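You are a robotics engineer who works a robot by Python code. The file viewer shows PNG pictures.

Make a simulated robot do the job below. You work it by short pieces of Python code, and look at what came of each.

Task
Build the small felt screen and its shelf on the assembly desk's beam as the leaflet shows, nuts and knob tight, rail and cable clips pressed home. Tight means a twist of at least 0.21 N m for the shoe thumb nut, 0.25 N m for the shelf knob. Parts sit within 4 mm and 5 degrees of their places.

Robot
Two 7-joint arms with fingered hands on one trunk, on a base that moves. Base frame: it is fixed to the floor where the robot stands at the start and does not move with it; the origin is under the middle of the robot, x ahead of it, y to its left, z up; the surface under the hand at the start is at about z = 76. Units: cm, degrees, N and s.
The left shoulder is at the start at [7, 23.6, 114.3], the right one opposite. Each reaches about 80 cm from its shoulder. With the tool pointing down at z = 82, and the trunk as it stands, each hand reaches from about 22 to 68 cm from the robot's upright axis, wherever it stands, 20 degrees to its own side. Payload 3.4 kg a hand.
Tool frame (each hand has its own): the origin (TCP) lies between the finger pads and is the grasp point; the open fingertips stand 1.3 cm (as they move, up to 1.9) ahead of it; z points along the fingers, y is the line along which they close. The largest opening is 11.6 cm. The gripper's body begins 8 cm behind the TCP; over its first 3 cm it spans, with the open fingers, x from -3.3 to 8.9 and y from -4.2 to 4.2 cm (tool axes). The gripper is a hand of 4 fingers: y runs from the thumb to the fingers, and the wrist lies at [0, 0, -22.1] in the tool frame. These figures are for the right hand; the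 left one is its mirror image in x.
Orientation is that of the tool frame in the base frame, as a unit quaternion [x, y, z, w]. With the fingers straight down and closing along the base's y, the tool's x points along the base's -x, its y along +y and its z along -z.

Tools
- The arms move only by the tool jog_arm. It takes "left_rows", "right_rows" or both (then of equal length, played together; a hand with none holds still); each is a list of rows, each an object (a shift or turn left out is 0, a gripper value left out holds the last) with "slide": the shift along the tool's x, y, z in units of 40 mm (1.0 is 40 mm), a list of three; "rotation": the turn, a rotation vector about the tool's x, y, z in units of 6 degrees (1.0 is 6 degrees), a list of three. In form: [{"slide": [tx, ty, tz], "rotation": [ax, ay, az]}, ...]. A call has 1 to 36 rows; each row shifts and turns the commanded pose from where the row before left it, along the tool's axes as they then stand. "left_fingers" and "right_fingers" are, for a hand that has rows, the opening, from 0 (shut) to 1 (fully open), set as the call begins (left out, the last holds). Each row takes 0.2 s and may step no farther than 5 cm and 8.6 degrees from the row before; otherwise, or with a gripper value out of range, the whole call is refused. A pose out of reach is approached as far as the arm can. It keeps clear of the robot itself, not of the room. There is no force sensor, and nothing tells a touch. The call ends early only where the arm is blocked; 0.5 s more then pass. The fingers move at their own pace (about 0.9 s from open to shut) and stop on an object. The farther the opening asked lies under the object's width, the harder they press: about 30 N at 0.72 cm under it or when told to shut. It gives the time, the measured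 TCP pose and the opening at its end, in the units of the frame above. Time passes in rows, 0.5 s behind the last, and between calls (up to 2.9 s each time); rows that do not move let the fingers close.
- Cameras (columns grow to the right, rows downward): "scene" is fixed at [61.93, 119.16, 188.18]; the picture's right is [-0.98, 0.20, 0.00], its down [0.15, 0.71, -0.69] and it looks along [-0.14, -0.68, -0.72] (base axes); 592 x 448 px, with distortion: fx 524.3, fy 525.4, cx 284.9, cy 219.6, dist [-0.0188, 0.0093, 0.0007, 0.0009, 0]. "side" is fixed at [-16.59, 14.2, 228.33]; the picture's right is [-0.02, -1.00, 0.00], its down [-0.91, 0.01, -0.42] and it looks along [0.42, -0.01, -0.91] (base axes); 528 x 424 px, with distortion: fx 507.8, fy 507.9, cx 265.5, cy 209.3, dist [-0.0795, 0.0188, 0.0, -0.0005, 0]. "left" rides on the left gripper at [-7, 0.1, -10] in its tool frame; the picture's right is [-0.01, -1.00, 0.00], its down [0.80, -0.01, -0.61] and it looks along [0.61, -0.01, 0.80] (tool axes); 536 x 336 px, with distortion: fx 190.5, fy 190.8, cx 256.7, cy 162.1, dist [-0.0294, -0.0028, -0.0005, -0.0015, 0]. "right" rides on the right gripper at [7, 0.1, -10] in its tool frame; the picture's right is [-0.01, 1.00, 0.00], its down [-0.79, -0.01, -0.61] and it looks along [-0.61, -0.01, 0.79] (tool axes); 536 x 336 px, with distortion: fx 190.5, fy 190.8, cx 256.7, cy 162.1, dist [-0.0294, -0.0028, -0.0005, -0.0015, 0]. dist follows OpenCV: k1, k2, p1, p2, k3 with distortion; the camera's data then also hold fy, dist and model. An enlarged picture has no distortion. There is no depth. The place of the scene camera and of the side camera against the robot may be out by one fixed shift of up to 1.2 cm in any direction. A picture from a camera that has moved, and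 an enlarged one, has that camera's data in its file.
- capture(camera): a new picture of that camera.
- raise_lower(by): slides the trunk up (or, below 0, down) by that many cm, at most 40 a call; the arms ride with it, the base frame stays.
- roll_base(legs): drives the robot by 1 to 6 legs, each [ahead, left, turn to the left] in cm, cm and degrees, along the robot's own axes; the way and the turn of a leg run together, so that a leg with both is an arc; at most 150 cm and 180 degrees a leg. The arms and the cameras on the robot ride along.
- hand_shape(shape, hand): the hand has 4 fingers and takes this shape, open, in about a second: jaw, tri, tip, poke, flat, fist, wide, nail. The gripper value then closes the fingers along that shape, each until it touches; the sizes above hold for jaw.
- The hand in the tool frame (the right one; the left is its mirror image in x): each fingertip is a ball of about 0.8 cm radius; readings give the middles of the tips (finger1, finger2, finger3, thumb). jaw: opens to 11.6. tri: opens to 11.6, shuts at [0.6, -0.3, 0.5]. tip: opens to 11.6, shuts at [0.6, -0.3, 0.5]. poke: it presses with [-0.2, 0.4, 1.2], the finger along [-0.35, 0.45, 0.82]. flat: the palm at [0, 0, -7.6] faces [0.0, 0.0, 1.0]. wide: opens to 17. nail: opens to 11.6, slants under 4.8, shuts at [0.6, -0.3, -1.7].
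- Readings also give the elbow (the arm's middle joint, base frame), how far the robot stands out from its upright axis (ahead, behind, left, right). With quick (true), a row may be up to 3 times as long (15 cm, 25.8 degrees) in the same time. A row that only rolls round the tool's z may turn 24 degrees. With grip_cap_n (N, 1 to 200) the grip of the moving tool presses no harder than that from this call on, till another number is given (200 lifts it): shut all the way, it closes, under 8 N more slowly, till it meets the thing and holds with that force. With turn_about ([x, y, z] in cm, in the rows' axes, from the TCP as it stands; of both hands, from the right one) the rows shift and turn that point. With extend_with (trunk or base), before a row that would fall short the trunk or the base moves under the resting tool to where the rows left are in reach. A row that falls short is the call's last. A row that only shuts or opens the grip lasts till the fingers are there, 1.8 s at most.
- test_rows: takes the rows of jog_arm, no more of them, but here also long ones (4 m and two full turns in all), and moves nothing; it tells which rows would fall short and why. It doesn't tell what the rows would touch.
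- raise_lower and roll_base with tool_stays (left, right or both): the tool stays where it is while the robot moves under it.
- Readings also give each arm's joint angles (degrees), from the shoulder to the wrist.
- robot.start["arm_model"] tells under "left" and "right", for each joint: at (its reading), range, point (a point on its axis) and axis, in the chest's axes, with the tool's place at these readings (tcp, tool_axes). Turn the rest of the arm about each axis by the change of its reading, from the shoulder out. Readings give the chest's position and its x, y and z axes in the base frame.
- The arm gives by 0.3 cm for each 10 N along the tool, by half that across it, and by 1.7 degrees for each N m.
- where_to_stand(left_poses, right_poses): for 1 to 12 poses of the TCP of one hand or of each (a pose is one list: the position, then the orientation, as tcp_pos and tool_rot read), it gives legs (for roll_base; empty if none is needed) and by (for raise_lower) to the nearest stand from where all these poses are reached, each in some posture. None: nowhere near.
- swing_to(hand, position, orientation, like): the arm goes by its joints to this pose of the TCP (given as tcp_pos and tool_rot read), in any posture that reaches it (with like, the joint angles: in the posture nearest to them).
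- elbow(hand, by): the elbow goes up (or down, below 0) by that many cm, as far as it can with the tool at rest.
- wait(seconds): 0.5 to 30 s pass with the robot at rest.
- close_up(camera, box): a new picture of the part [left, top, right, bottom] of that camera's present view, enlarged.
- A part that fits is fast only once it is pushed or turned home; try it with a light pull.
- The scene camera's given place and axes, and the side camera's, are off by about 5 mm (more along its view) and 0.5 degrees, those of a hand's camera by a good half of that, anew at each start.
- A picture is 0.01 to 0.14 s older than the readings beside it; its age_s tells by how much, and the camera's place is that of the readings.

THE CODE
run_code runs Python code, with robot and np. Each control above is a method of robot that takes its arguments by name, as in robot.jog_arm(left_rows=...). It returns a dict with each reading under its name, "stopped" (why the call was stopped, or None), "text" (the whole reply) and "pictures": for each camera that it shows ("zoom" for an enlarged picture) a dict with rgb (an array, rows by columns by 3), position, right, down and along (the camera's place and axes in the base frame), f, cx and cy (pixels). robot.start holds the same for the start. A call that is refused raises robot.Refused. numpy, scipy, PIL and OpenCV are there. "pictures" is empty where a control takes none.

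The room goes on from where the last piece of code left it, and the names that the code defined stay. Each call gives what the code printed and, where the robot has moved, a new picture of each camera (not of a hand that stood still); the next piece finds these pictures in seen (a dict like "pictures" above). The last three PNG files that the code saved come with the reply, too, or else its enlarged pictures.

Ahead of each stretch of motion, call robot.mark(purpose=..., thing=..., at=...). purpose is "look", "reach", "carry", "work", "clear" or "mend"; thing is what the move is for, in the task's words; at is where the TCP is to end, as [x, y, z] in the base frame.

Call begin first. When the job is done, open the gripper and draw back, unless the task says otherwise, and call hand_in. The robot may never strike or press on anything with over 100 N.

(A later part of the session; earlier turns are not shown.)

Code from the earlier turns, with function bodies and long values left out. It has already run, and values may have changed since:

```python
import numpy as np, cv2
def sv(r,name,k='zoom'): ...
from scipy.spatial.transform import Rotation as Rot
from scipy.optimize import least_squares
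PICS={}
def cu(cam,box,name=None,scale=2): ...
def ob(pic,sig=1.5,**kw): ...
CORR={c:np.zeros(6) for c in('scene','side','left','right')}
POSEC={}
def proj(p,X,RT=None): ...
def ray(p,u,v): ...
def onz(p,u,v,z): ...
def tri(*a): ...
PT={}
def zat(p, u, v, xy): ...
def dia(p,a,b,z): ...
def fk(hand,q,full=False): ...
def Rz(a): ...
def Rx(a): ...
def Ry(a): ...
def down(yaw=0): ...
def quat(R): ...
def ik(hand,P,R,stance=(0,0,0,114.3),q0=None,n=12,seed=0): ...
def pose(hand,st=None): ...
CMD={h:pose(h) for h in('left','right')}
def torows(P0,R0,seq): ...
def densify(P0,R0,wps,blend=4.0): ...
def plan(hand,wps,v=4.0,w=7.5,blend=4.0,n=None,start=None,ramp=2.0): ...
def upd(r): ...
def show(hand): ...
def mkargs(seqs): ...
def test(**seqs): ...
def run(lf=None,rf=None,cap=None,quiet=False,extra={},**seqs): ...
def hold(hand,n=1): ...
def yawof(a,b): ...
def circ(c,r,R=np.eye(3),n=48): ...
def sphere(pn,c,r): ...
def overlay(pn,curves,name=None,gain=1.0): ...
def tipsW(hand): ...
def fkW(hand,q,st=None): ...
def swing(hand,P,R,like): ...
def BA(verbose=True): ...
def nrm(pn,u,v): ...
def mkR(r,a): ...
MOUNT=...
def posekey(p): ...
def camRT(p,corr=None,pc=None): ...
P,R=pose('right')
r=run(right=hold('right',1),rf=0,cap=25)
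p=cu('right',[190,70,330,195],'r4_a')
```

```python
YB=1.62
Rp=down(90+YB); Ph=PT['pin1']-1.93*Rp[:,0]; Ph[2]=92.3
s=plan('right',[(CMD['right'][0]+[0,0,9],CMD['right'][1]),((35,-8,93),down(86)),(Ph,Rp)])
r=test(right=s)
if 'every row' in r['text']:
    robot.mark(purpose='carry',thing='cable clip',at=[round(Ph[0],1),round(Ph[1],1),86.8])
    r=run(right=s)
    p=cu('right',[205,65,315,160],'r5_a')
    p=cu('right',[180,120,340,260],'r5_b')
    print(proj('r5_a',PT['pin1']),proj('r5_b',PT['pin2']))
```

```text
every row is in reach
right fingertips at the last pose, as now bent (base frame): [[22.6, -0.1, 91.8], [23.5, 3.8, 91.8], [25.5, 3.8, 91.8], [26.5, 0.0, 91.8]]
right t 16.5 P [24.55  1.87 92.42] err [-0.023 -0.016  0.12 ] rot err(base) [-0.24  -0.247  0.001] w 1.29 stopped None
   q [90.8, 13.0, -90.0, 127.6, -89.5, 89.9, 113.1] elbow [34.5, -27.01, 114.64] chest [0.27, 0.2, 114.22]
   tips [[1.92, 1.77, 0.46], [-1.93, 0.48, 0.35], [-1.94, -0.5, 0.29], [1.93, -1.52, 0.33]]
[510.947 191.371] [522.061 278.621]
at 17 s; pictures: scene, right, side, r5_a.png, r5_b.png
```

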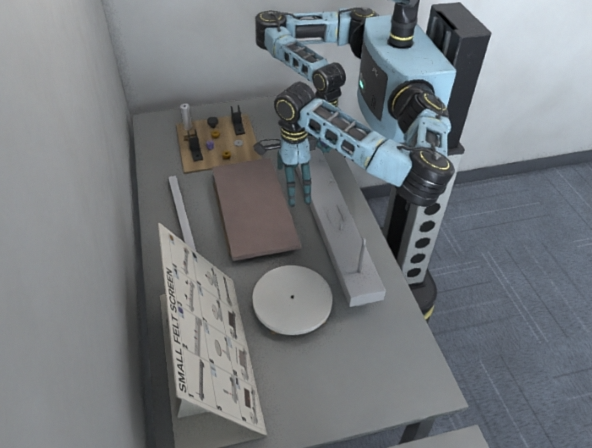

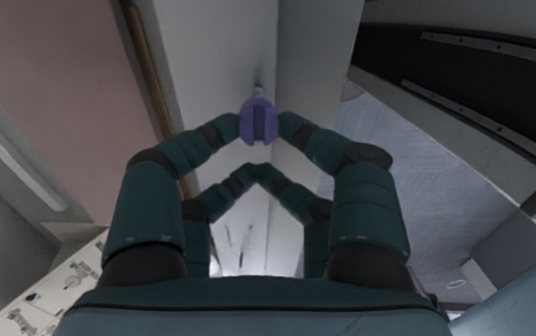

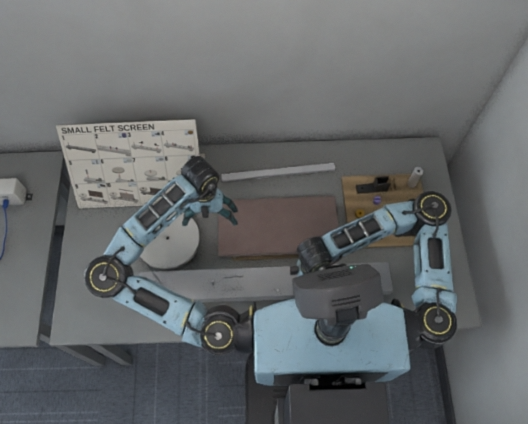

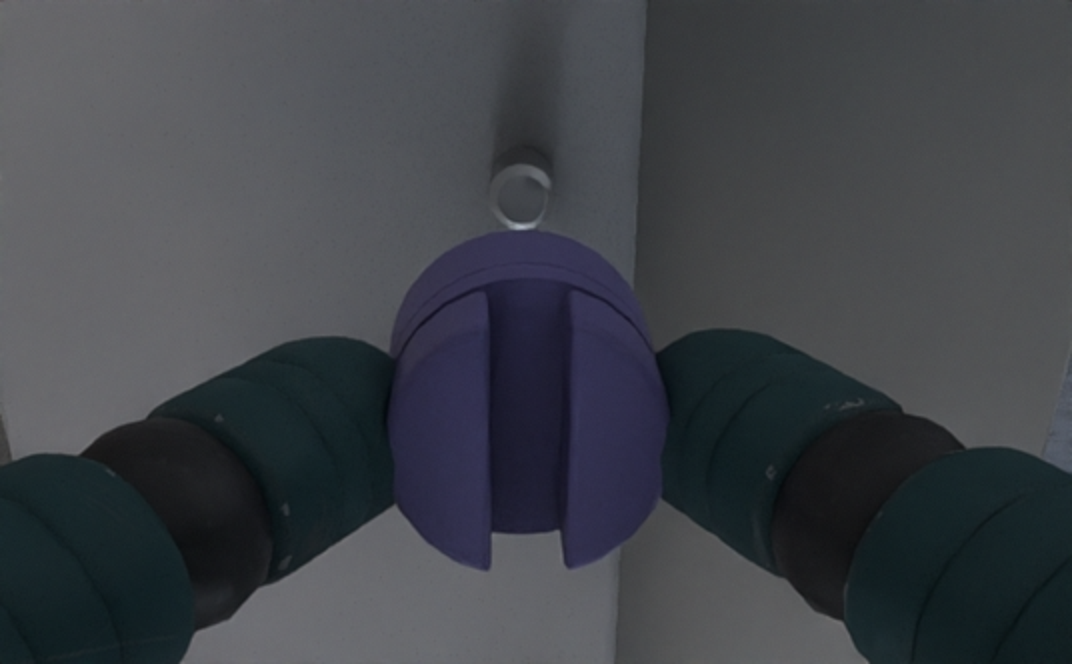

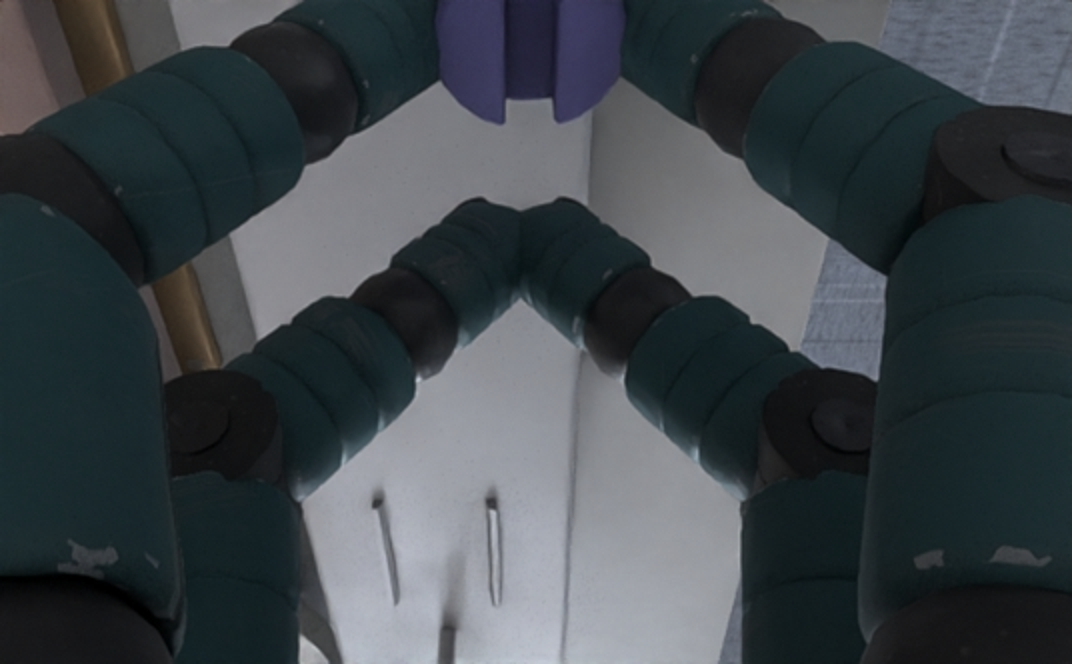

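```python
def toolcam(pn):
    p=PICS[pn]; c=CORR[p['cam']]; Rm=MOUNT[p['cam']][1]
    return Rm@Rot.from_rotvec(np.radians(c[3:])).as_matrix(),MOUNT[p['cam']][0]+Rm@c[:3]
def ont(pn,u,v,z):
    R,pos=toolcam(pn); d=R@np.append(nrm(pn,u,v),1); return pos+d*(z-pos[2])/d[2]
def projT(pn,X): return proj(pn,X,toolcam(pn))
def clipmodel(H,Df,w,r=1.2):
    c=np.sqrt(r*r-w*w)
    return np.array([[r,0,H],[r,0,Df],[-c,-w,0],[-c,w,0],[-r,0,Df],[c,-w,0],[c,w,0]])
F4=np.array([(524,148),(521,186),(492,407),(552,407),(521,380),(491,222),(555,222)])
F5=np.array([(524,230),(528,278),(488,570),(568,569),(527,533),(489,331),(570,333)])
def place(x,M): return x[:3]+M@Rot.from_rotvec(np.radians(x[3:6])).as_matrix().T
def f(x):
    M=clipmodel(*x[:3],x[15]); W=np.array([[.2,1],[.2,1],[1,1],[1,1],[.2,1],[1,.4],[1,.4]])
    return np.concatenate([((projT('r4_a',place(x[3:9],M))-F4)*W).ravel()/1.5,((projT('r5_a',place(x[9:15],M))-F5)*W).ravel()/1.5,x[6:8]/.3,[(x[5]+x[0]-1.72)/.06,(x[15]-1.2)/.02,x[12]/2,x[13]/3,(x[11]-x[5])/.15]])
s=least_squares(f,[1.8,.9,.33,1.9,0,-.1,0,0,0,1.9,0,-.1,0,0,0,1.2]); print(s.x[:3],s.x[3:9],s.x[9:15],s.x[15],s.fun.round(1))
CLIPD=s.x[:3].copy(); xc=s.x[9:15]
bot=place(xc,np.array([[0,0,CLIPD[0]]]))[0]; print('clip bottom in tool',bot)
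print('pin',onz('r5_a',520,197,85.85),PT['pin1'],'dia',dia('r5_a',(490,192),(551,192),85.7))
```

```text
[1.893 0.72  0.332] [ 1.868  0.082 -0.159 -0.     0.094  0.575] [ 1.827  0.165 -0.117  0.536  1.118  0.331] 1.185045551035888 [-0.2  0.6  0.2  0.3  0.7  0.5 -0.7  0.6  0.1 -0.9 -0.6 -1.3  0.6 -1.2  0.2 -0.3 -0.   2.2  1.4  0.4 -1.4  0.8 -0.  -1.3 -1.8 -1.9  1.8 -2.6 -0.   0.3  0.2
 -0.7  0.3  0.4  0.3]
clip bottom in tool [1.864 0.147 1.775]
pin [24.516  0.019 85.85 ] [24.628 -0.043 85.841] dia 0.7525116661022164
at 17 s; pictures: none, as the robot has not moved
```

```python
ob('r5_a',1.5,pin1=(520,197))
pin=onz('r5_a',520,197,85.85)*0.8+PT['pin1']*0.2
def goto(hand,P,R=None,**k):
    # aim so that the reading comes to P: keeps the present offset between command and reading
    Pm,Rm=pose(hand); Pc,Rc=CMD[hand]
    return plan(hand,[(np.array(P)+(Pc-Pm),Rc if R is None else R)],**k)
P,R=pose('right'); Pt=pin-R@bot+[0,0,0.25]; print(Pt)
r=run(right=goto('right',Pt,v=2))
print('to target',pose('right')[0]-Pt)
```

```text
[24.625  1.882 87.866]
right t 17.9 P [24.67  1.94 87.73] err [ 0.022  0.043 -0.016] rot err(base) [-0.16  -0.164  0.001] w 1.28 stopped None
   q [87.0, 12.8, -96.8, 126.7, -97.0, 86.0, 112.7] elbow [34.35, -26.89, 112.29] chest [0.28, 0.21, 114.22]
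   tips [[1.92, 1.77, 0.46], [-1.93, 0.48, 0.35], [-1.94, -0.5, 0.29], [1.93, -1.52, 0.33]]
to target [ 0.045  0.058 -0.136]
at 18 s; pictures: scene, right, side
```

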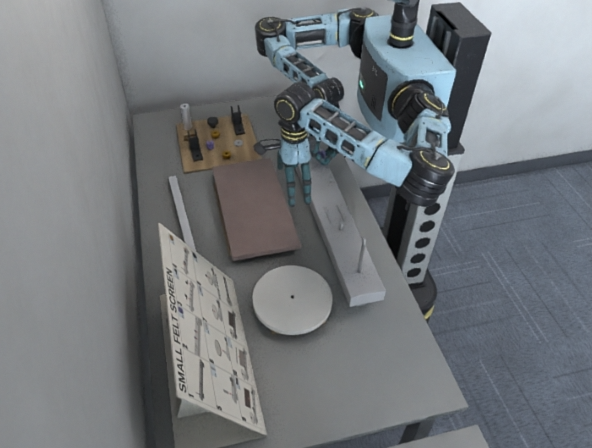

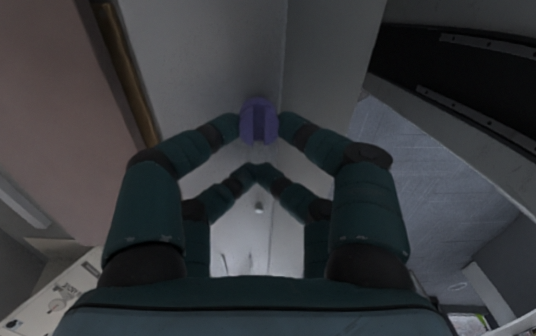

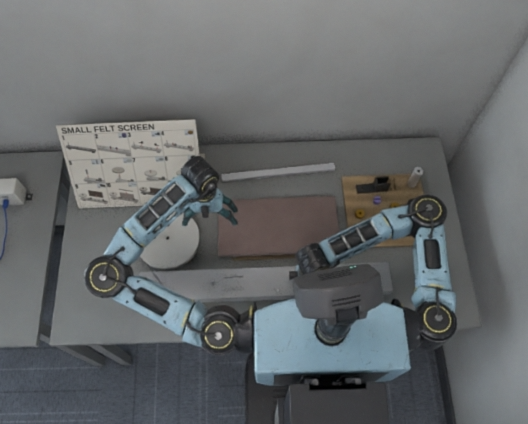

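```python
robot.mark(purpose='work',thing='cable clip',at=[24.6,1.9,86.7])
Pc,Rc=CMD['right']; r=run(right=plan('right',[(np.array([Pc[0]-.02,Pc[1]-.03,86.6]),Rc)],v=.35))
p=cu('right',[205,65,315,160],'r6_a')
p=cu('right',[220,170,300,240],'r6_b')
p=cu('left',[350,120,450,185],'l6')
```

```text
right t 19.4 P [24.72  1.87 86.73] err [0.092 0.003 0.13 ] rot err(base) [-0.16  -0.164  0.001] w 1.28 stopped None
   q [86.1, 12.8, -98.2, 126.4, -98.6, 85.2, 112.7] elbow [34.36, -26.59, 112.06] chest [0.24, 0.2, 114.23]
   tips [[1.85, 1.72, 0.38], [-1.93, 0.48, 0.35], [-1.94, -0.5, 0.29], [1.93, -1.52, 0.33]]
at 19 s; pictures: scene, right, side, r6_a.png, r6_b.png, l6.png
```

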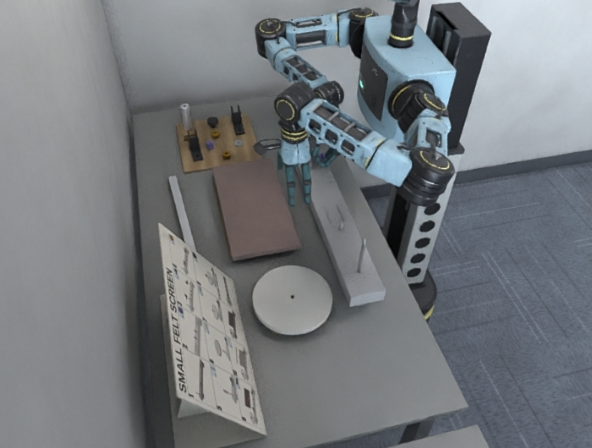

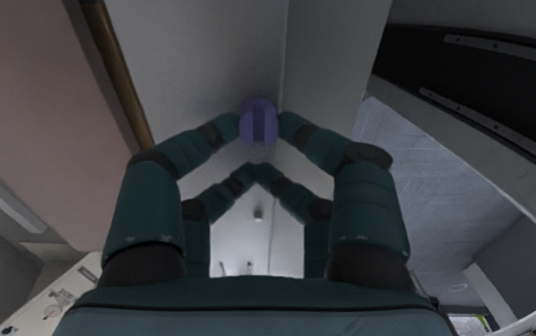

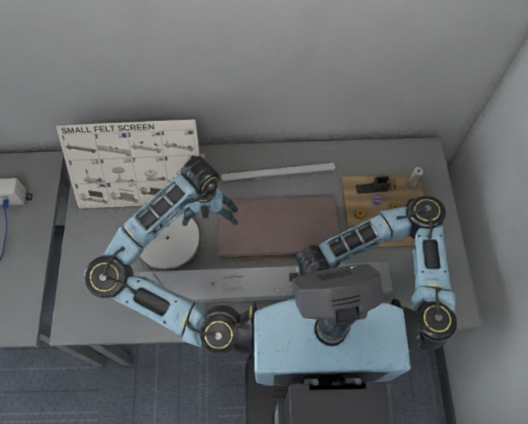

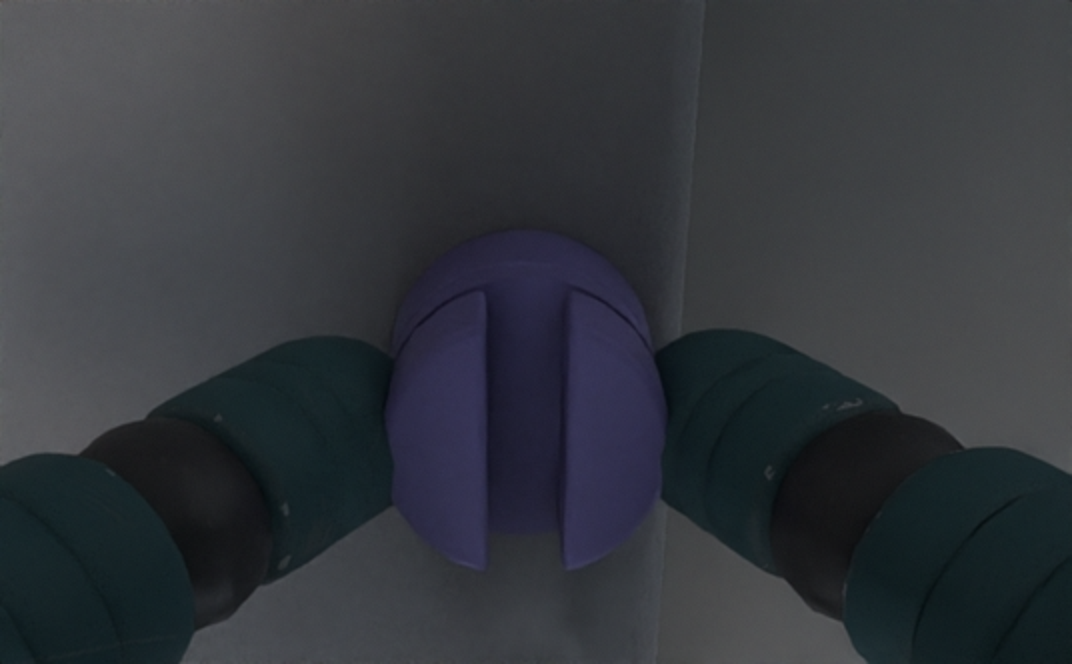

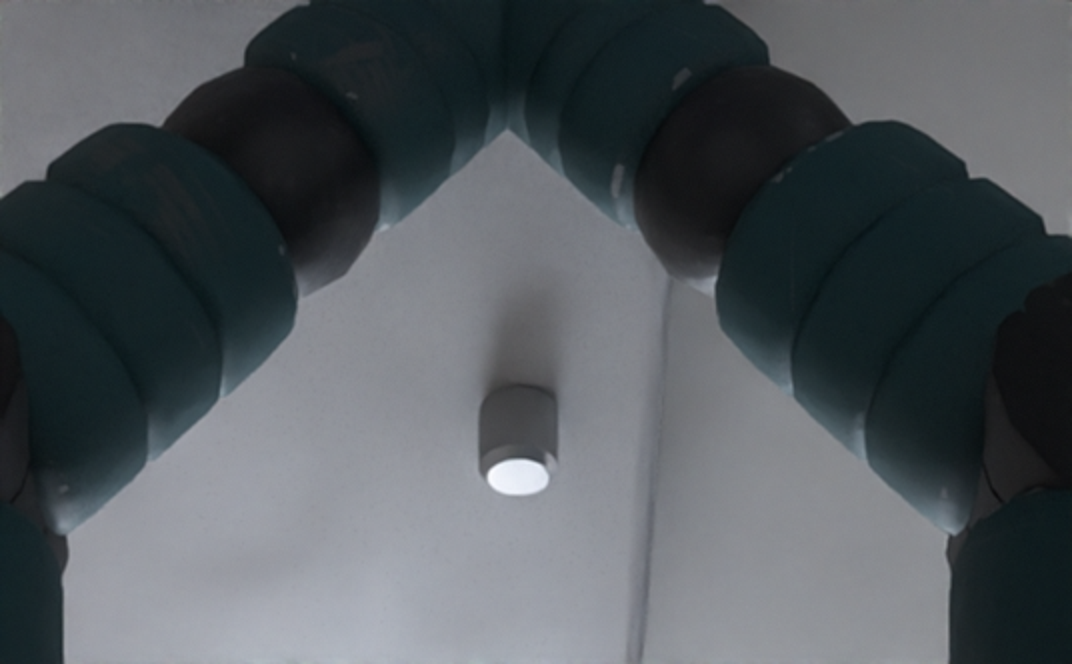

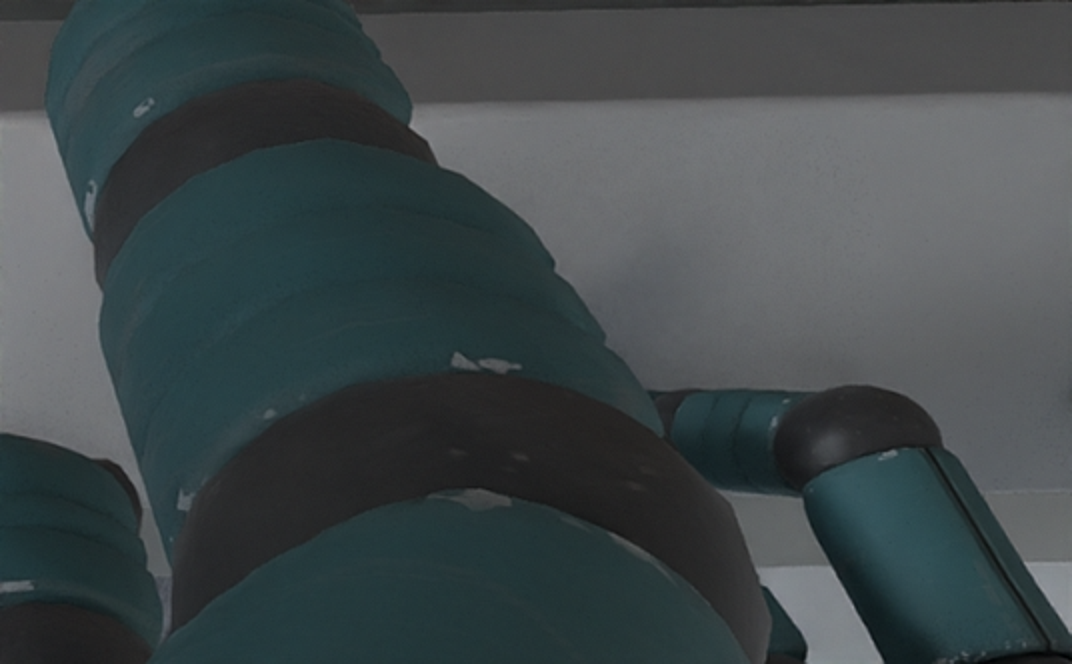

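```python
ob('r6_b',2.5,pin2=(518,476))
print('pin2 top',onz('r6_b',518,476,85.85),' base',zat('r6_b',518,384,onz('r6_b',518,476,85.85)+[0.01,-0.375,0]))
Pc,Rc=CMD['right']; r=run(right=plan('right',[(np.array([Pc[0]+.04,Pc[1],86.0]),Rc)],v=.3,ramp=1))
p=cu('right',[205,65,315,160],'r7_a')
p=cu('right',[220,170,300,240],'r7_b')
```

```text
pin2 top [24.413  9.89  85.85 ]  base [24.421  9.514 85.03 ]
right t 20.5 P [24.65  1.92 86.57] err [-0.018  0.053  0.57 ] rot err(base) [-0.484 -0.169 -0.161] w 1.3 stopped None
   q [85.9, 12.4, -98.6, 125.8, -98.7, 85.2, 112.5] elbow [34.19, -26.67, 111.89] chest [0.07, 0.07, 114.33]
   tips [[1.85, 1.72, 0.38], [-1.93, 0.48, 0.35], [-1.94, -0.5, 0.29], [1.93, -1.52, 0.33]]
at 21 s; pictures: scene, side, r7_a.png, r7_b.png
```

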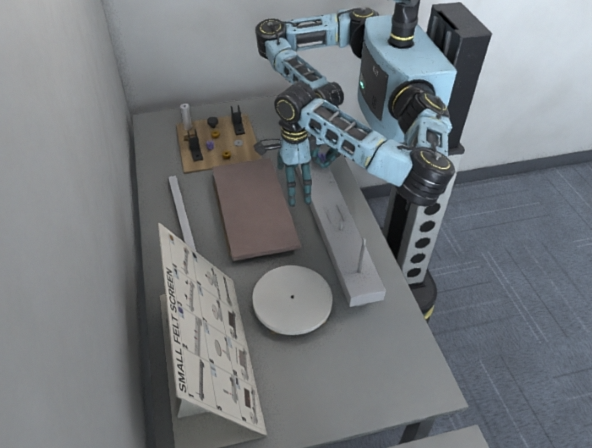

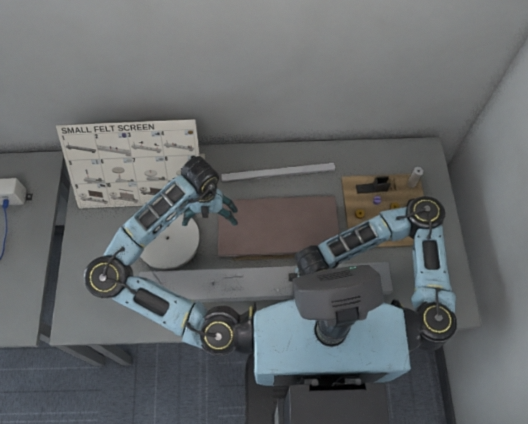

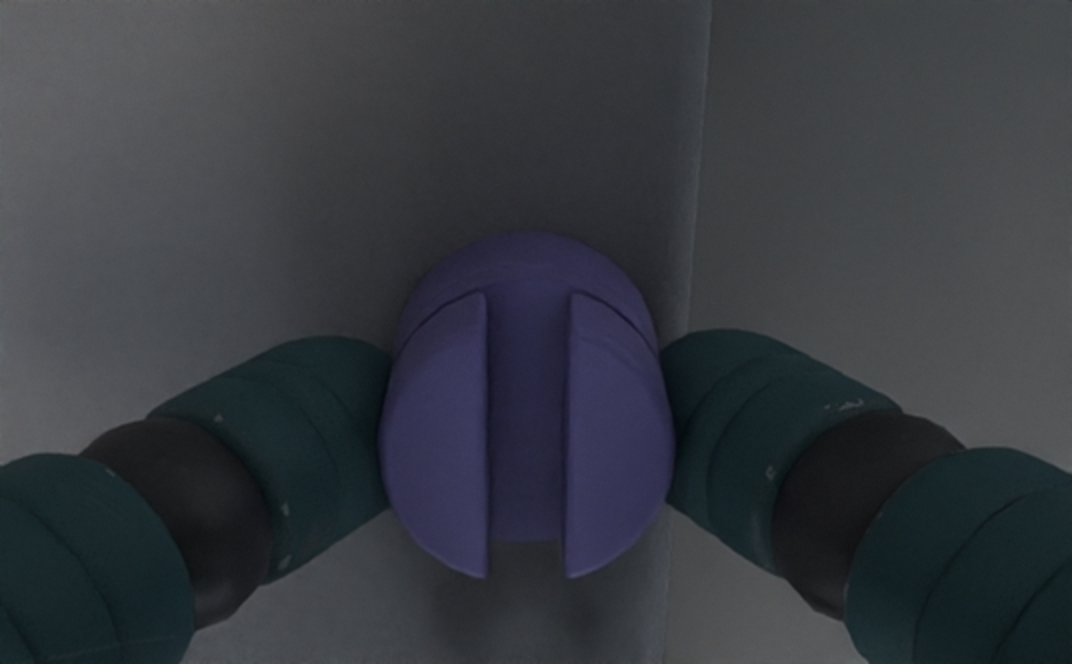

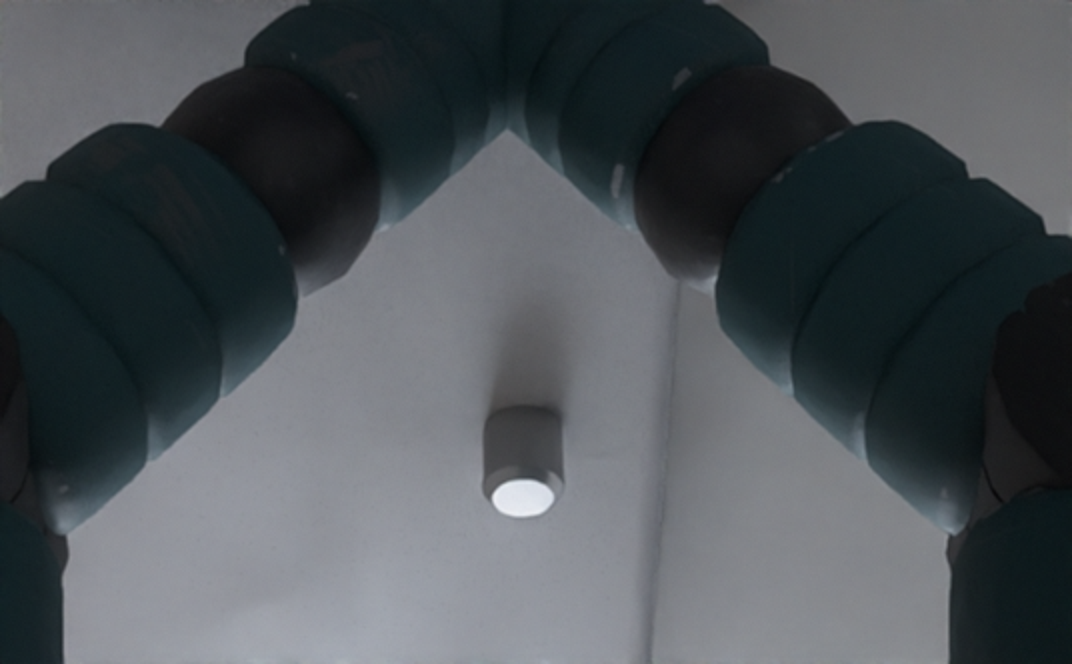

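```python
Pc,Rc=CMD['right']
r=run(right=plan('right',[(np.array([Pc[0],Pc[1],86.55]),Rc)],v=.4,ramp=1)+[(np.array([Pc[0],Pc[1],86.55]),Rc)]*1+[(np.array([Pc[0],Pc[1],z]),Rc) for z in(86.7,86.9,87.1)],rf=0,cap=3)
p=cu('right',[205,65,315,160],'r8_a')
p=cu('right',[220,170,300,240],'r8_b')
```

```text
right t 22.4 P [24.67  1.84 87.1 ] err [ 0.002 -0.027  0.   ] rot err(base) [ 0.002 -0.162 -0.161] w 1.21 stopped None
   q [86.3, 13.0, -97.8, 126.6, -98.3, 85.3, 112.7] elbow [34.28, -27.07, 112.29] chest [0.31, -0.02, 114.28]
   tips [[1.95, 1.91, 0.47], [-1.91, 0.73, 0.44], [-1.92, -0.73, 0.4], [1.91, -1.72, 0.48]]
at 22 s; pictures: scene, right, side, r8_a.png, r8_b.png
```

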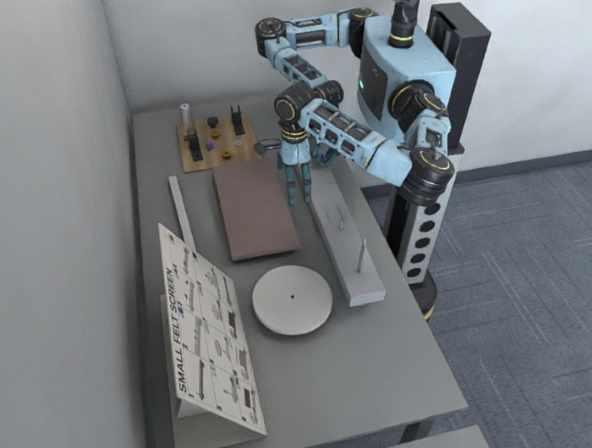

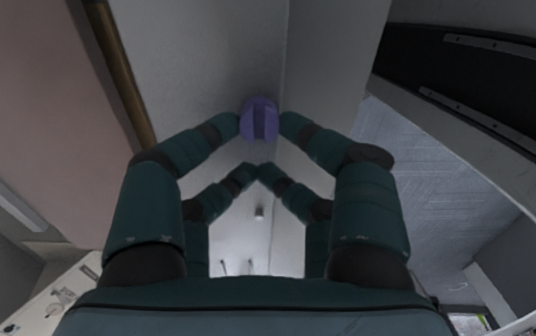

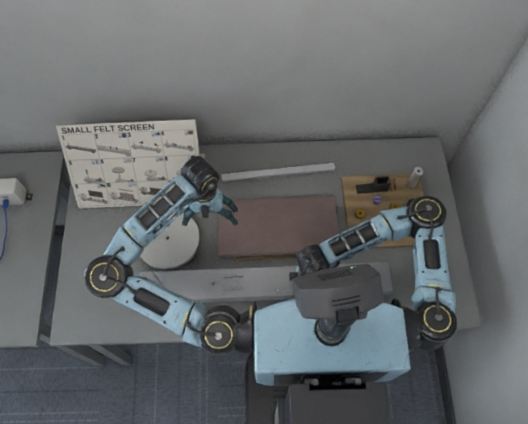

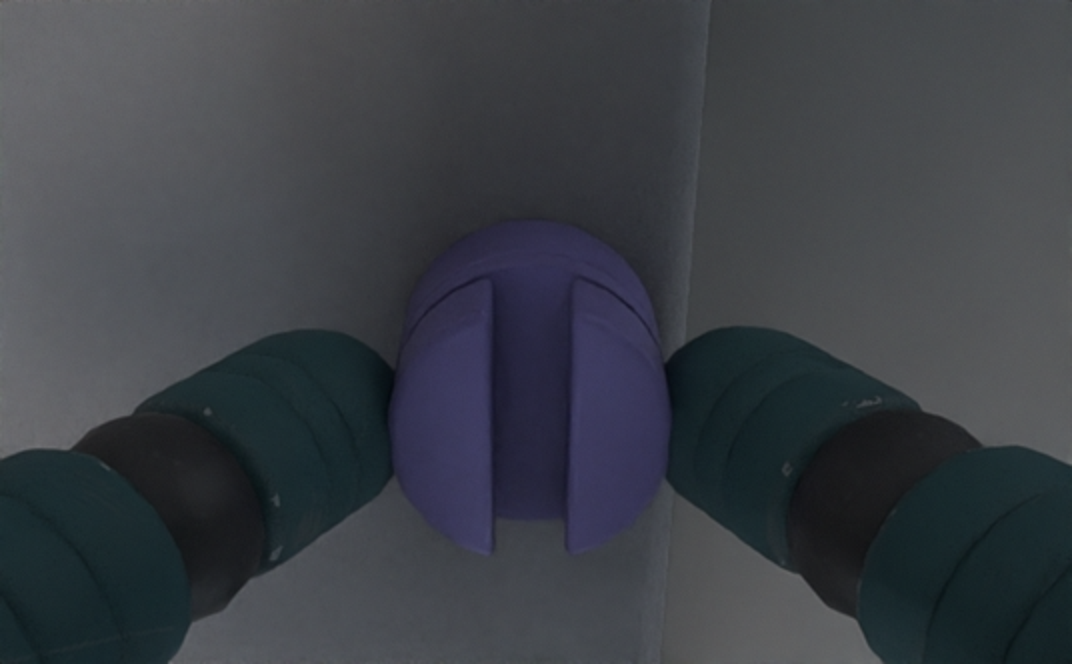

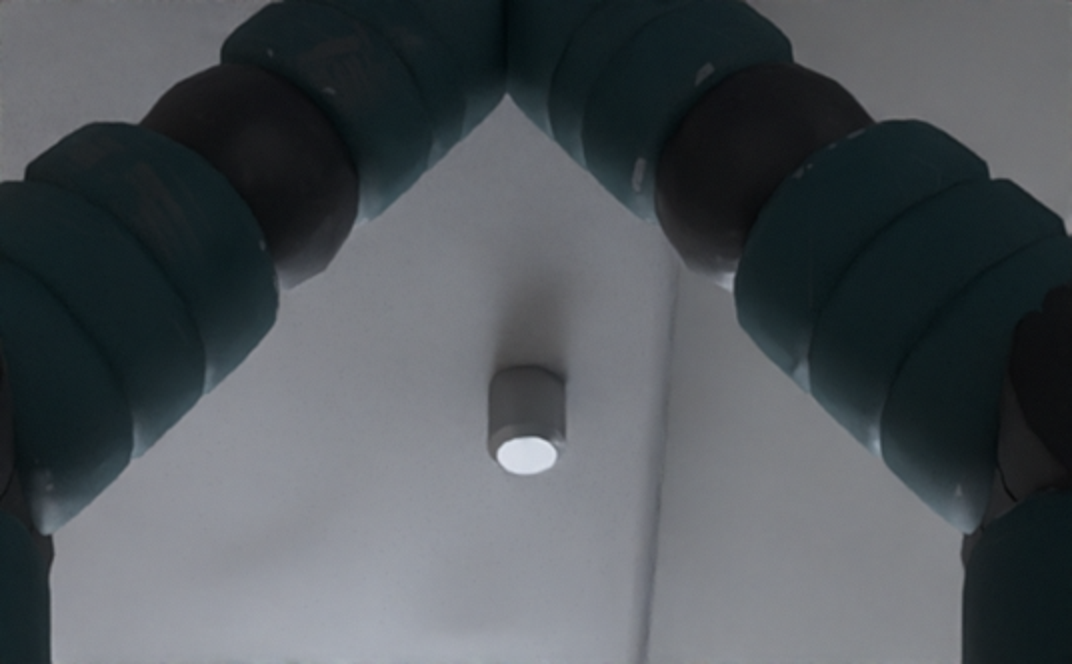

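```python
np.set_printoptions(precision=2)
def finger(x,ty):
    sg=1 if ty>=0 else -1; y=abs(ty); b=np.array([2.9,-8.3]); t=np.array([y,.5]); d=t-b; D=min(np.linalg.norm(d),9.74)
    a=np.arctan2(d[0],d[1])+np.arccos((4.3**2+D*D-5.45**2)/(2*4.3*D)); pip=b+4.3*np.array([np.sin(a),np.cos(a)])
    S=[(*(t+(pip-t)*k),.8+.22*k) for k in np.linspace(0,1,12)]+[(*(pip+(b-pip)*k),1.08) for k in np.linspace(0.15,1,6)]
    return [(x,sg*s[0],s[1],s[2]) for s in S]
def handsph(wn,wf=None,hand='right'):
    wf=wn if wf is None else wf; m=1 if hand=='right' else -1; S=[]
    for x,w in((1.9,wn),(-1.9,wf)):
        for sg in(1,-1): S+=finger(m*x,sg*(w/2+.8))
    for z in(-9.2,-11.3):
        for x in(-1.9,0,1.9):
            for y in(-2.8,-1,1,2.8): S.append((x,y,z,1.45))
    S+=[(0,0,-14.5,3.6),(0,0,-18,4),(0,0,-22.1,5.8),(m*7.8,0,-11,1.7),(m*5,0,-11,.9),(-m*4.2,0,-11.5,1.4)]
    return np.array(S)
def sdbox(X,c,h,yaw=0):
    q=np.abs((X-np.array(c))@Rz(yaw))-np.array(h); return np.linalg.norm(np.maximum(q,0),axis=1)+np.minimum(q.max(1),0)
def sdcyl(X,c,r,z0,z1):
    q=np.stack([np.linalg.norm(X[:,:2]-np.array(c[:2]),axis=1)-r,np.abs(X[:,2]-(z0+z1)/2)-(z1-z0)/2],1); return np.linalg.norm(np.maximum(q,0),axis=1)+np.minimum(q.max(1),0)
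def shoeobs(h,yaw):  # h: hole on top of the foot; yaw 0: pocket toward -y
    R=Rz(yaw); return lambda X: np.minimum(sdbox(X,h+R@[0,-6.15,2.35],[1.42,2.28,2.4],yaw),sdbox(X,h+R@[0,-3.3,-.2],[1.6,5.15,.2],yaw))
OB={'table':lambda X:X[:,2]-76.1,'tray':lambda X:sdbox(X,[53.9,-26.8,76.4],[13,13.5,.45],1.6),
 'sh1':shoeobs(PT['sh1'].copy(),0.5),'sh2':shoeobs(PT['sh2'].copy(),3.5),
 'nut1':lambda X:sdcyl(X,PT['nut1'],1.5,76.9,78.3),'nut2':lambda X:sdcyl(X,PT['nut2'],1.5,76.9,78.3),'knob':lambda X:sdcyl(X,PT['knob'],2,76.9,79.6),'post':lambda X:sdcyl(X,PT['post'],1.5,76.9,85.8),
 'rack':lambda X:sdbox(X,[61.7,-29.9,77.4],[2.2,1.0,.7],1.6),
 'panel':lambda X:sdbox(X,[47.2,9.1,79.3],[9.4,18.9,.9],1.6),'disc':lambda X:sdcyl(X,PT['disc'],10,78.4,80.1),
 'beam':lambda X:sdbox(X,[27.2,13.5,83.5],[4.45,37,1.55],1.62),'studR':lambda X:sdcyl(X,PT['studR'],.4,85,87.45),'studL':lambda X:sdcyl(X,PT['studL'],.4,85,87.45),'rod':lambda X:sdcyl(X,PT['rod'],.4,85,97.4),
 'clipA':lambda X:sdcyl(X,PT['pin1'],1.2,85,87),'clipB':lambda X:sdcyl(X,PT['pin2'],1.2,85,87)}
def clear(seq,wn,wf=None,hand='right',skip=(),top=4):
    S=handsph(wn,wf,hand); out={}
    for P,R in seq:
        X=np.array(P)+S[:,:3]@R.T
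        for k,f in OB.items():
            if k not in skip: out[k]=min(out.get(k,99),float((f(X)-S[:,3]).min()))
    return [(k,round(v,2)) for k,v in sorted(out.items(),key=lambda a:a[1])[:top]]
for ps in(91,115,125,135):
    R=down(ps); P=PT['clip2']-1.9*R[:,0]; P[2]=78.55
    print(ps,clear([(P+[0,0,h],R) for h in np.arange(0,8,.5)],3.6))
R=down(125.3); P=PT['pin2']-1.87*R[:,0]; P[2]=86.7
Rg=down(125); Pg=PT['clip2']-1.9*Rg[:,0]; Pg[2]=78.55
s1=plan('right',[(CMD['right'][0]+[0,0,5],CMD['right'][1]),((48,-16,91),down(120)),(Pg+[0,0,5],Rg)])
s2=plan('right',[(Pg,Rg),(Pg+[0,0,10],Rg),(P+[0,0,6],R),(P,R)],start=s1[-1])
print(len(s1),len(s2),clear(s1,3.6,skip=['clipA']));r=test(right=(s1+s2)[::2]+[s2[-1]])
```

```text
91 [('sh2', -1.47), ('tray', 0.4), ('nut1', 0.69), ('table', 1.15)]
115 [('sh2', 0.14), ('tray', 0.4), ('table', 1.15), ('nut1', 1.57)]
125 [('tray', 0.4), ('sh2', 0.59), ('table', 1.15), ('nut2', 1.62)]
135 [('tray', 0.4), ('sh2', 0.84), ('table', 1.15), ('nut2', 1.25)]
14 18 [('sh2', 1.16), ('beam', 1.71), ('nut2', 4.62), ('clipB', 4.66)]
every row is in reach
right fingertips at the last pose, as now bent (base frame): [[22.9, 8.7, 86.2], [21.6, 12.5, 86.3], [22.8, 13.3, 86.3], [25.8, 10.8, 86.2]]
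at 22 s; pictures: scene, side
```

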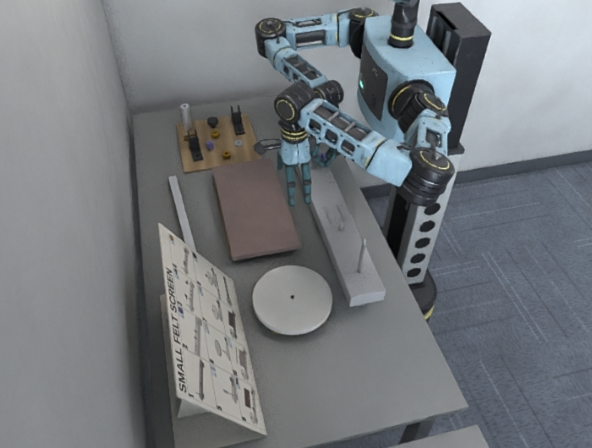

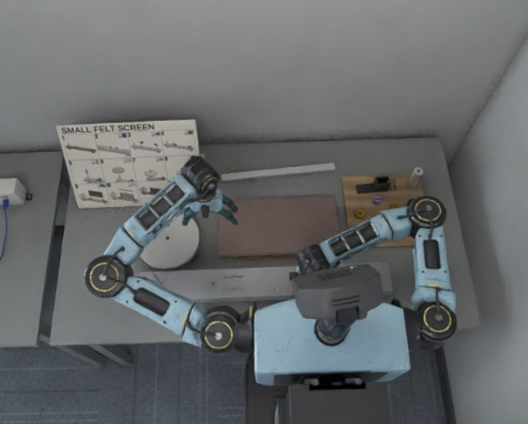

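```python
def release(hand,thing,w,up=3.0,cap=30,n=1,v=2.0):
    P,R=CMD[hand]; Pe=P-R[:,2]*up
    robot.mark(purpose='clear',thing=thing,at=Pe.round(1).tolist())
    return run(**{hand:hold(hand,n)+plan(hand,[(Pe,R)],v=v,ramp=1),('rf' if hand=='right' else 'lf'):w/11.6},cap=cap)
release('right','cable clip',3.6,up=3)
p=cu('right',[205,55,315,150],'r9_a')
Rg=down(128); Pg=PT['clip2']-1.9*Rg[:,0]; Pg[2]=78.5
robot.mark(purpose='reach',thing='cable clip',at=Pg.round(1).tolist())
s1=plan('right',[((36,-6,92),down(105)),((51,-18.5,89),down(124)),(Pg+[0,0,5.5],Rg)])
print(clear(s1,3.6,skip=['clipA']))
r=run(right=s1)
p=cu('right',[170,20,350,170],'r10_a')
overlay('r10_a',[circ(PT['clip2'],1.2),circ(PT['clip2']-[0,0,1.9],1.2),PT['nut2'],PT['sh2']],gain=1.6)
p=cu('scene',[300,155,345,200],'c10')
```

```text
right t 24.7 P [24.87  1.97 90.16] err [0.2  0.1  0.06] rot err(base) [-0.16 -0.16  0.  ] w 3.6 stopped None
   q [88.8, 13.1, -93.2, 127.3, -93.3, 88.2, 112.6] elbow [34.42, -27.05, 113.56] chest [0.32, -0.02, 114.28]
   tips [[1.93, 2.58, 0.51], [-1.9, 2.64, 0.42], [-1.92, -2.57, 0.41], [1.91, -2.56, 0.45]]
[('sh2', 1.49), ('beam', 3.88), ('nut2', 4.98), ('nut1', 5.28)]
right t 28.1 P [ 55.4  -22.42  84.03] err [ 0.06 -0.12  0.03] rot err(base) [-0.05 -0.1   0.05] w 3.6 stopped None
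   q [82.6, 39.1, -93.1, 76.8, -94.0, 81.0, 0.2] elbow [29.92, -38.53, 110.95] chest [0.32, 0.03, 114.24]
   tips [[1.93, 2.58, 0.51], [-1.9, 2.64, 0.42], [-1.92, -2.57, 0.41], [1.91, -2.56, 0.45]]
at 28 s; pictures: scene, right, side, r10_a.png, ov_r10_a.png, c10.png
```

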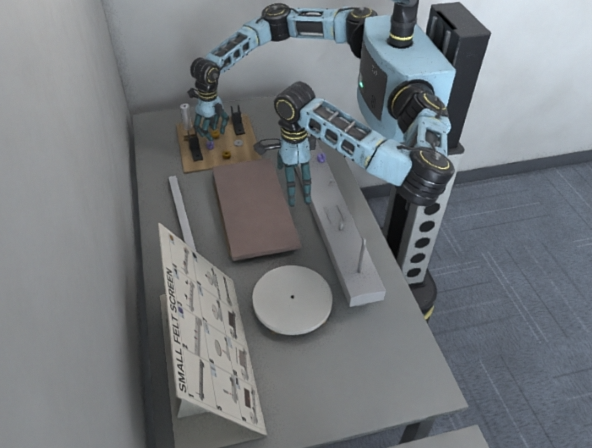

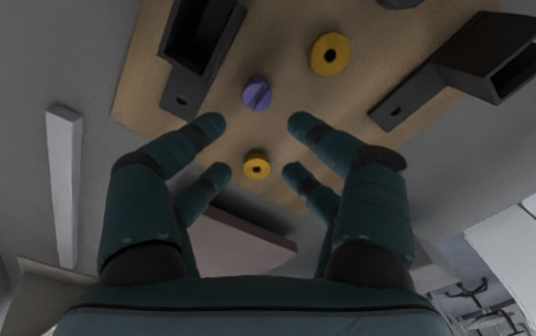

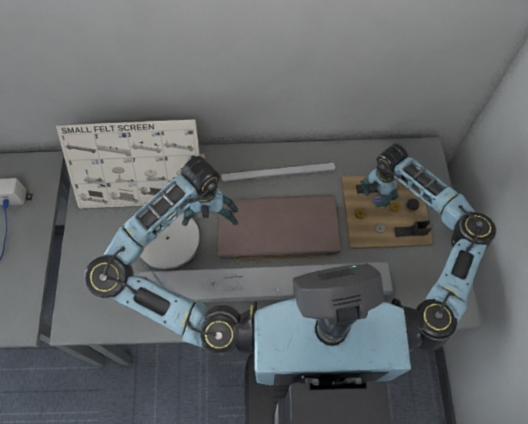

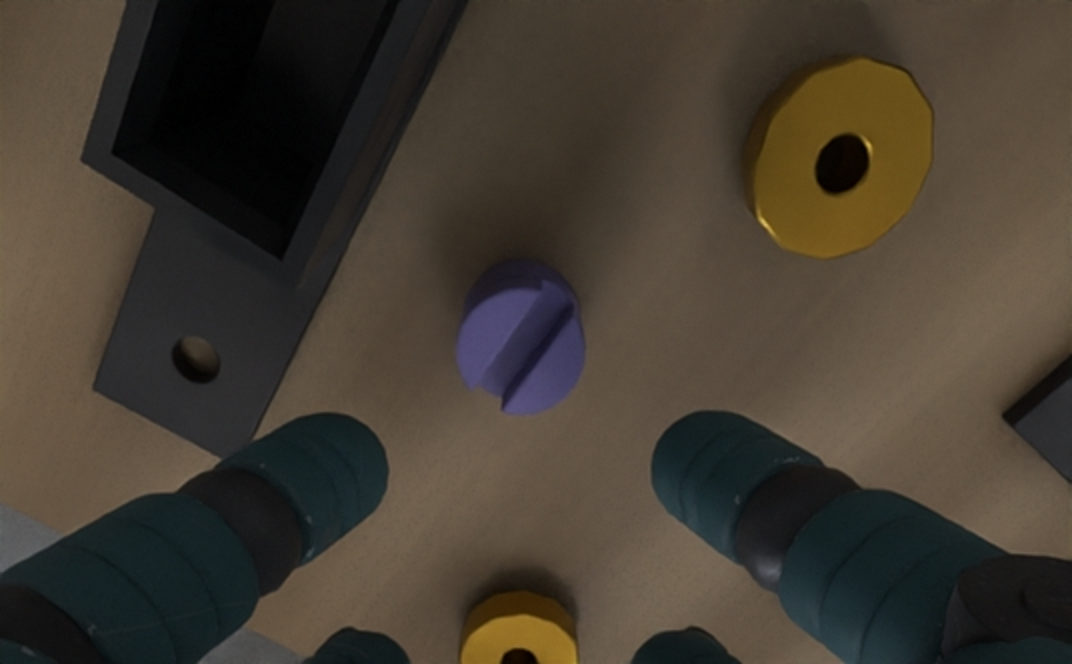

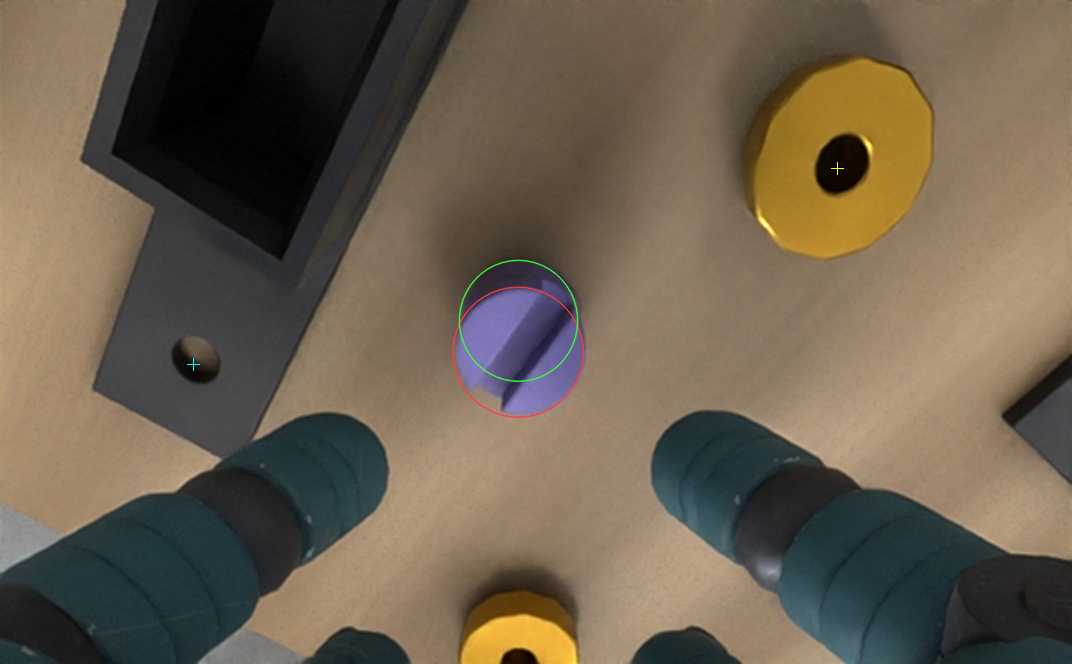

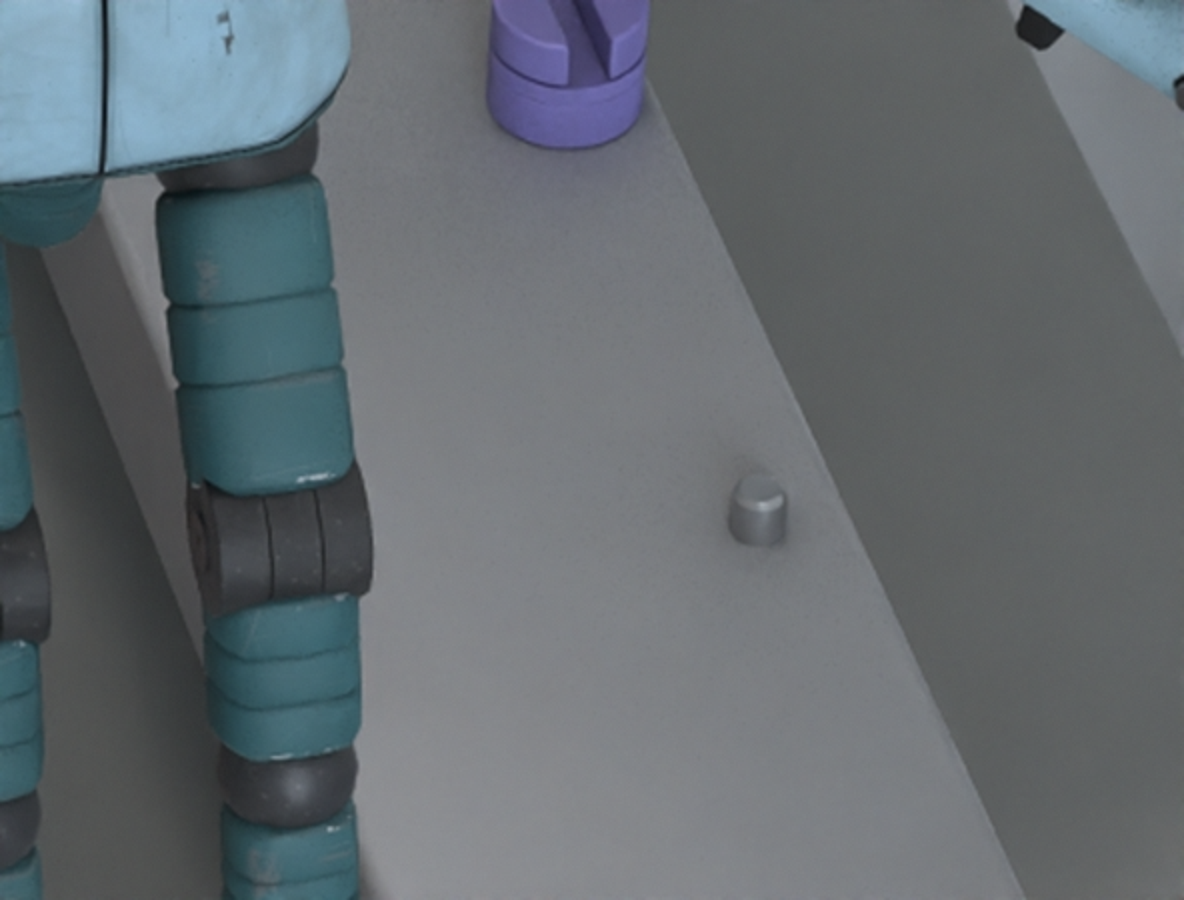

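```python
def front(pn,u,v,c,r):
    o,d=ray(pn,u,v); h=d[:2]/np.linalg.norm(d[:2]); return zat(pn,u,v,np.array(c[:2])-h*r)
ob('r10_a',1.5,clip2=(521,351),nut2=(842,164),sh2=(196,360))
ob('c10',3,pin2=(760,490))
BA(['clip2','pin1','pin2','nut2','sh2'])
print('clip bottom',front('c10',566,149,PT['pin1'],1.2),'pin base',front('c10',758,546,PT['pin2'],.375))
print('slot',yawof(onz('r10_a',572,316,78.75),onz('r10_a',503,410,78.75)),yawof(onz('r10_a',541,292,78.75),onz('r10_a',470,388,78.75)))
Pg=PT['clip2']-1.92*Rg[:,0]; Pg[2]=78.5
r=run(right=plan('right',[(Pg,Rg)],v=2))
r=run(right=hold('right',2),rf=0,cap=30)
p=cu('right',[205,65,315,160],'r11_a')
```

```text
scene [-0.26 -0.4   0.32 -0.17  0.52  0.08] sd [0.33 0.36 0.29 0.12 0.12 0.11]
side [0.08 0.19 0.7  0.05 0.   0.05] sd [0.49 0.44 0.26 0.16 0.17 0.09]
left [-0.13 -0.03 -0.    0.06  0.04  0.2 ] sd [0.11 0.12 0.1  0.16 0.13 0.12]
right [-0.02 -0.07  0.11 -0.07 -0.14 -0.09] sd [0.04 0.05 0.06 0.11 0.11 0.11]
clip2 [ 56.53 -23.86  78.73] sd [0.04 0.05 0.07]
nut2 [ 54.1  -29.47  78.29] sd [0.05 0.05 0.07]
pin1 [24.61 -0.01 85.8 ] sd [0.04 0.05 0.07]
pin2 [24.37  9.94 85.84] sd [0.05 0.06 0.07]
sh2 [ 61.35 -19.36  77.45] sd [0.05 0.05 0.07]
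rms 1.0421042266267175 [('s1_tray', 'clip1', array([2.3, 3.9])), ('r1_f', 'fix', array([ 8.2, -2.8]))]
largest pose corr [0.07 0.04 0.03 0.1  0.07 0.06]
clip bottom [24.88  1.16 85.17] pin base [24.42 10.31 85.11]
slot 2.026721108244687 0.4736180791249901
right t 29.5 P [ 55.45 -22.41  78.43] err [ 0.1  -0.07 -0.07] rot err(base) [-0.1   0.05  0.05] w 3.6 stopped None
   q [78.2, 36.5, -96.2, 72.1, -95.2, 74.5, -1.2] elbow [29.81, -37.62, 109.11] chest [0.32, 0.03, 114.28]
   tips [[1.93, 2.58, 0.51], [-1.9, 2.64, 0.42], [-1.92, -2.57, 0.41], [1.91, -2.56, 0.45]]
right t 31.2 P [ 55.45 -22.4   78.42] err [ 0.1  -0.06 -0.08] rot err(base) [-0.1   0.05  0.05] w 1.79 stopped None
   q [78.2, 36.6, -96.2, 72.1, -95.2, 74.4, -1.2] elbow [29.81, -37.62, 109.11] chest [0.32, 0.03, 114.28]
   tips [[1.93, 1.56, 0.38], [-1.83, 0.63, 0.09], [-1.93, -0.43, 0.25], [1.92, -1.8, 0.39]]
at 31 s; pictures: scene, right, side, r11_a.png
```

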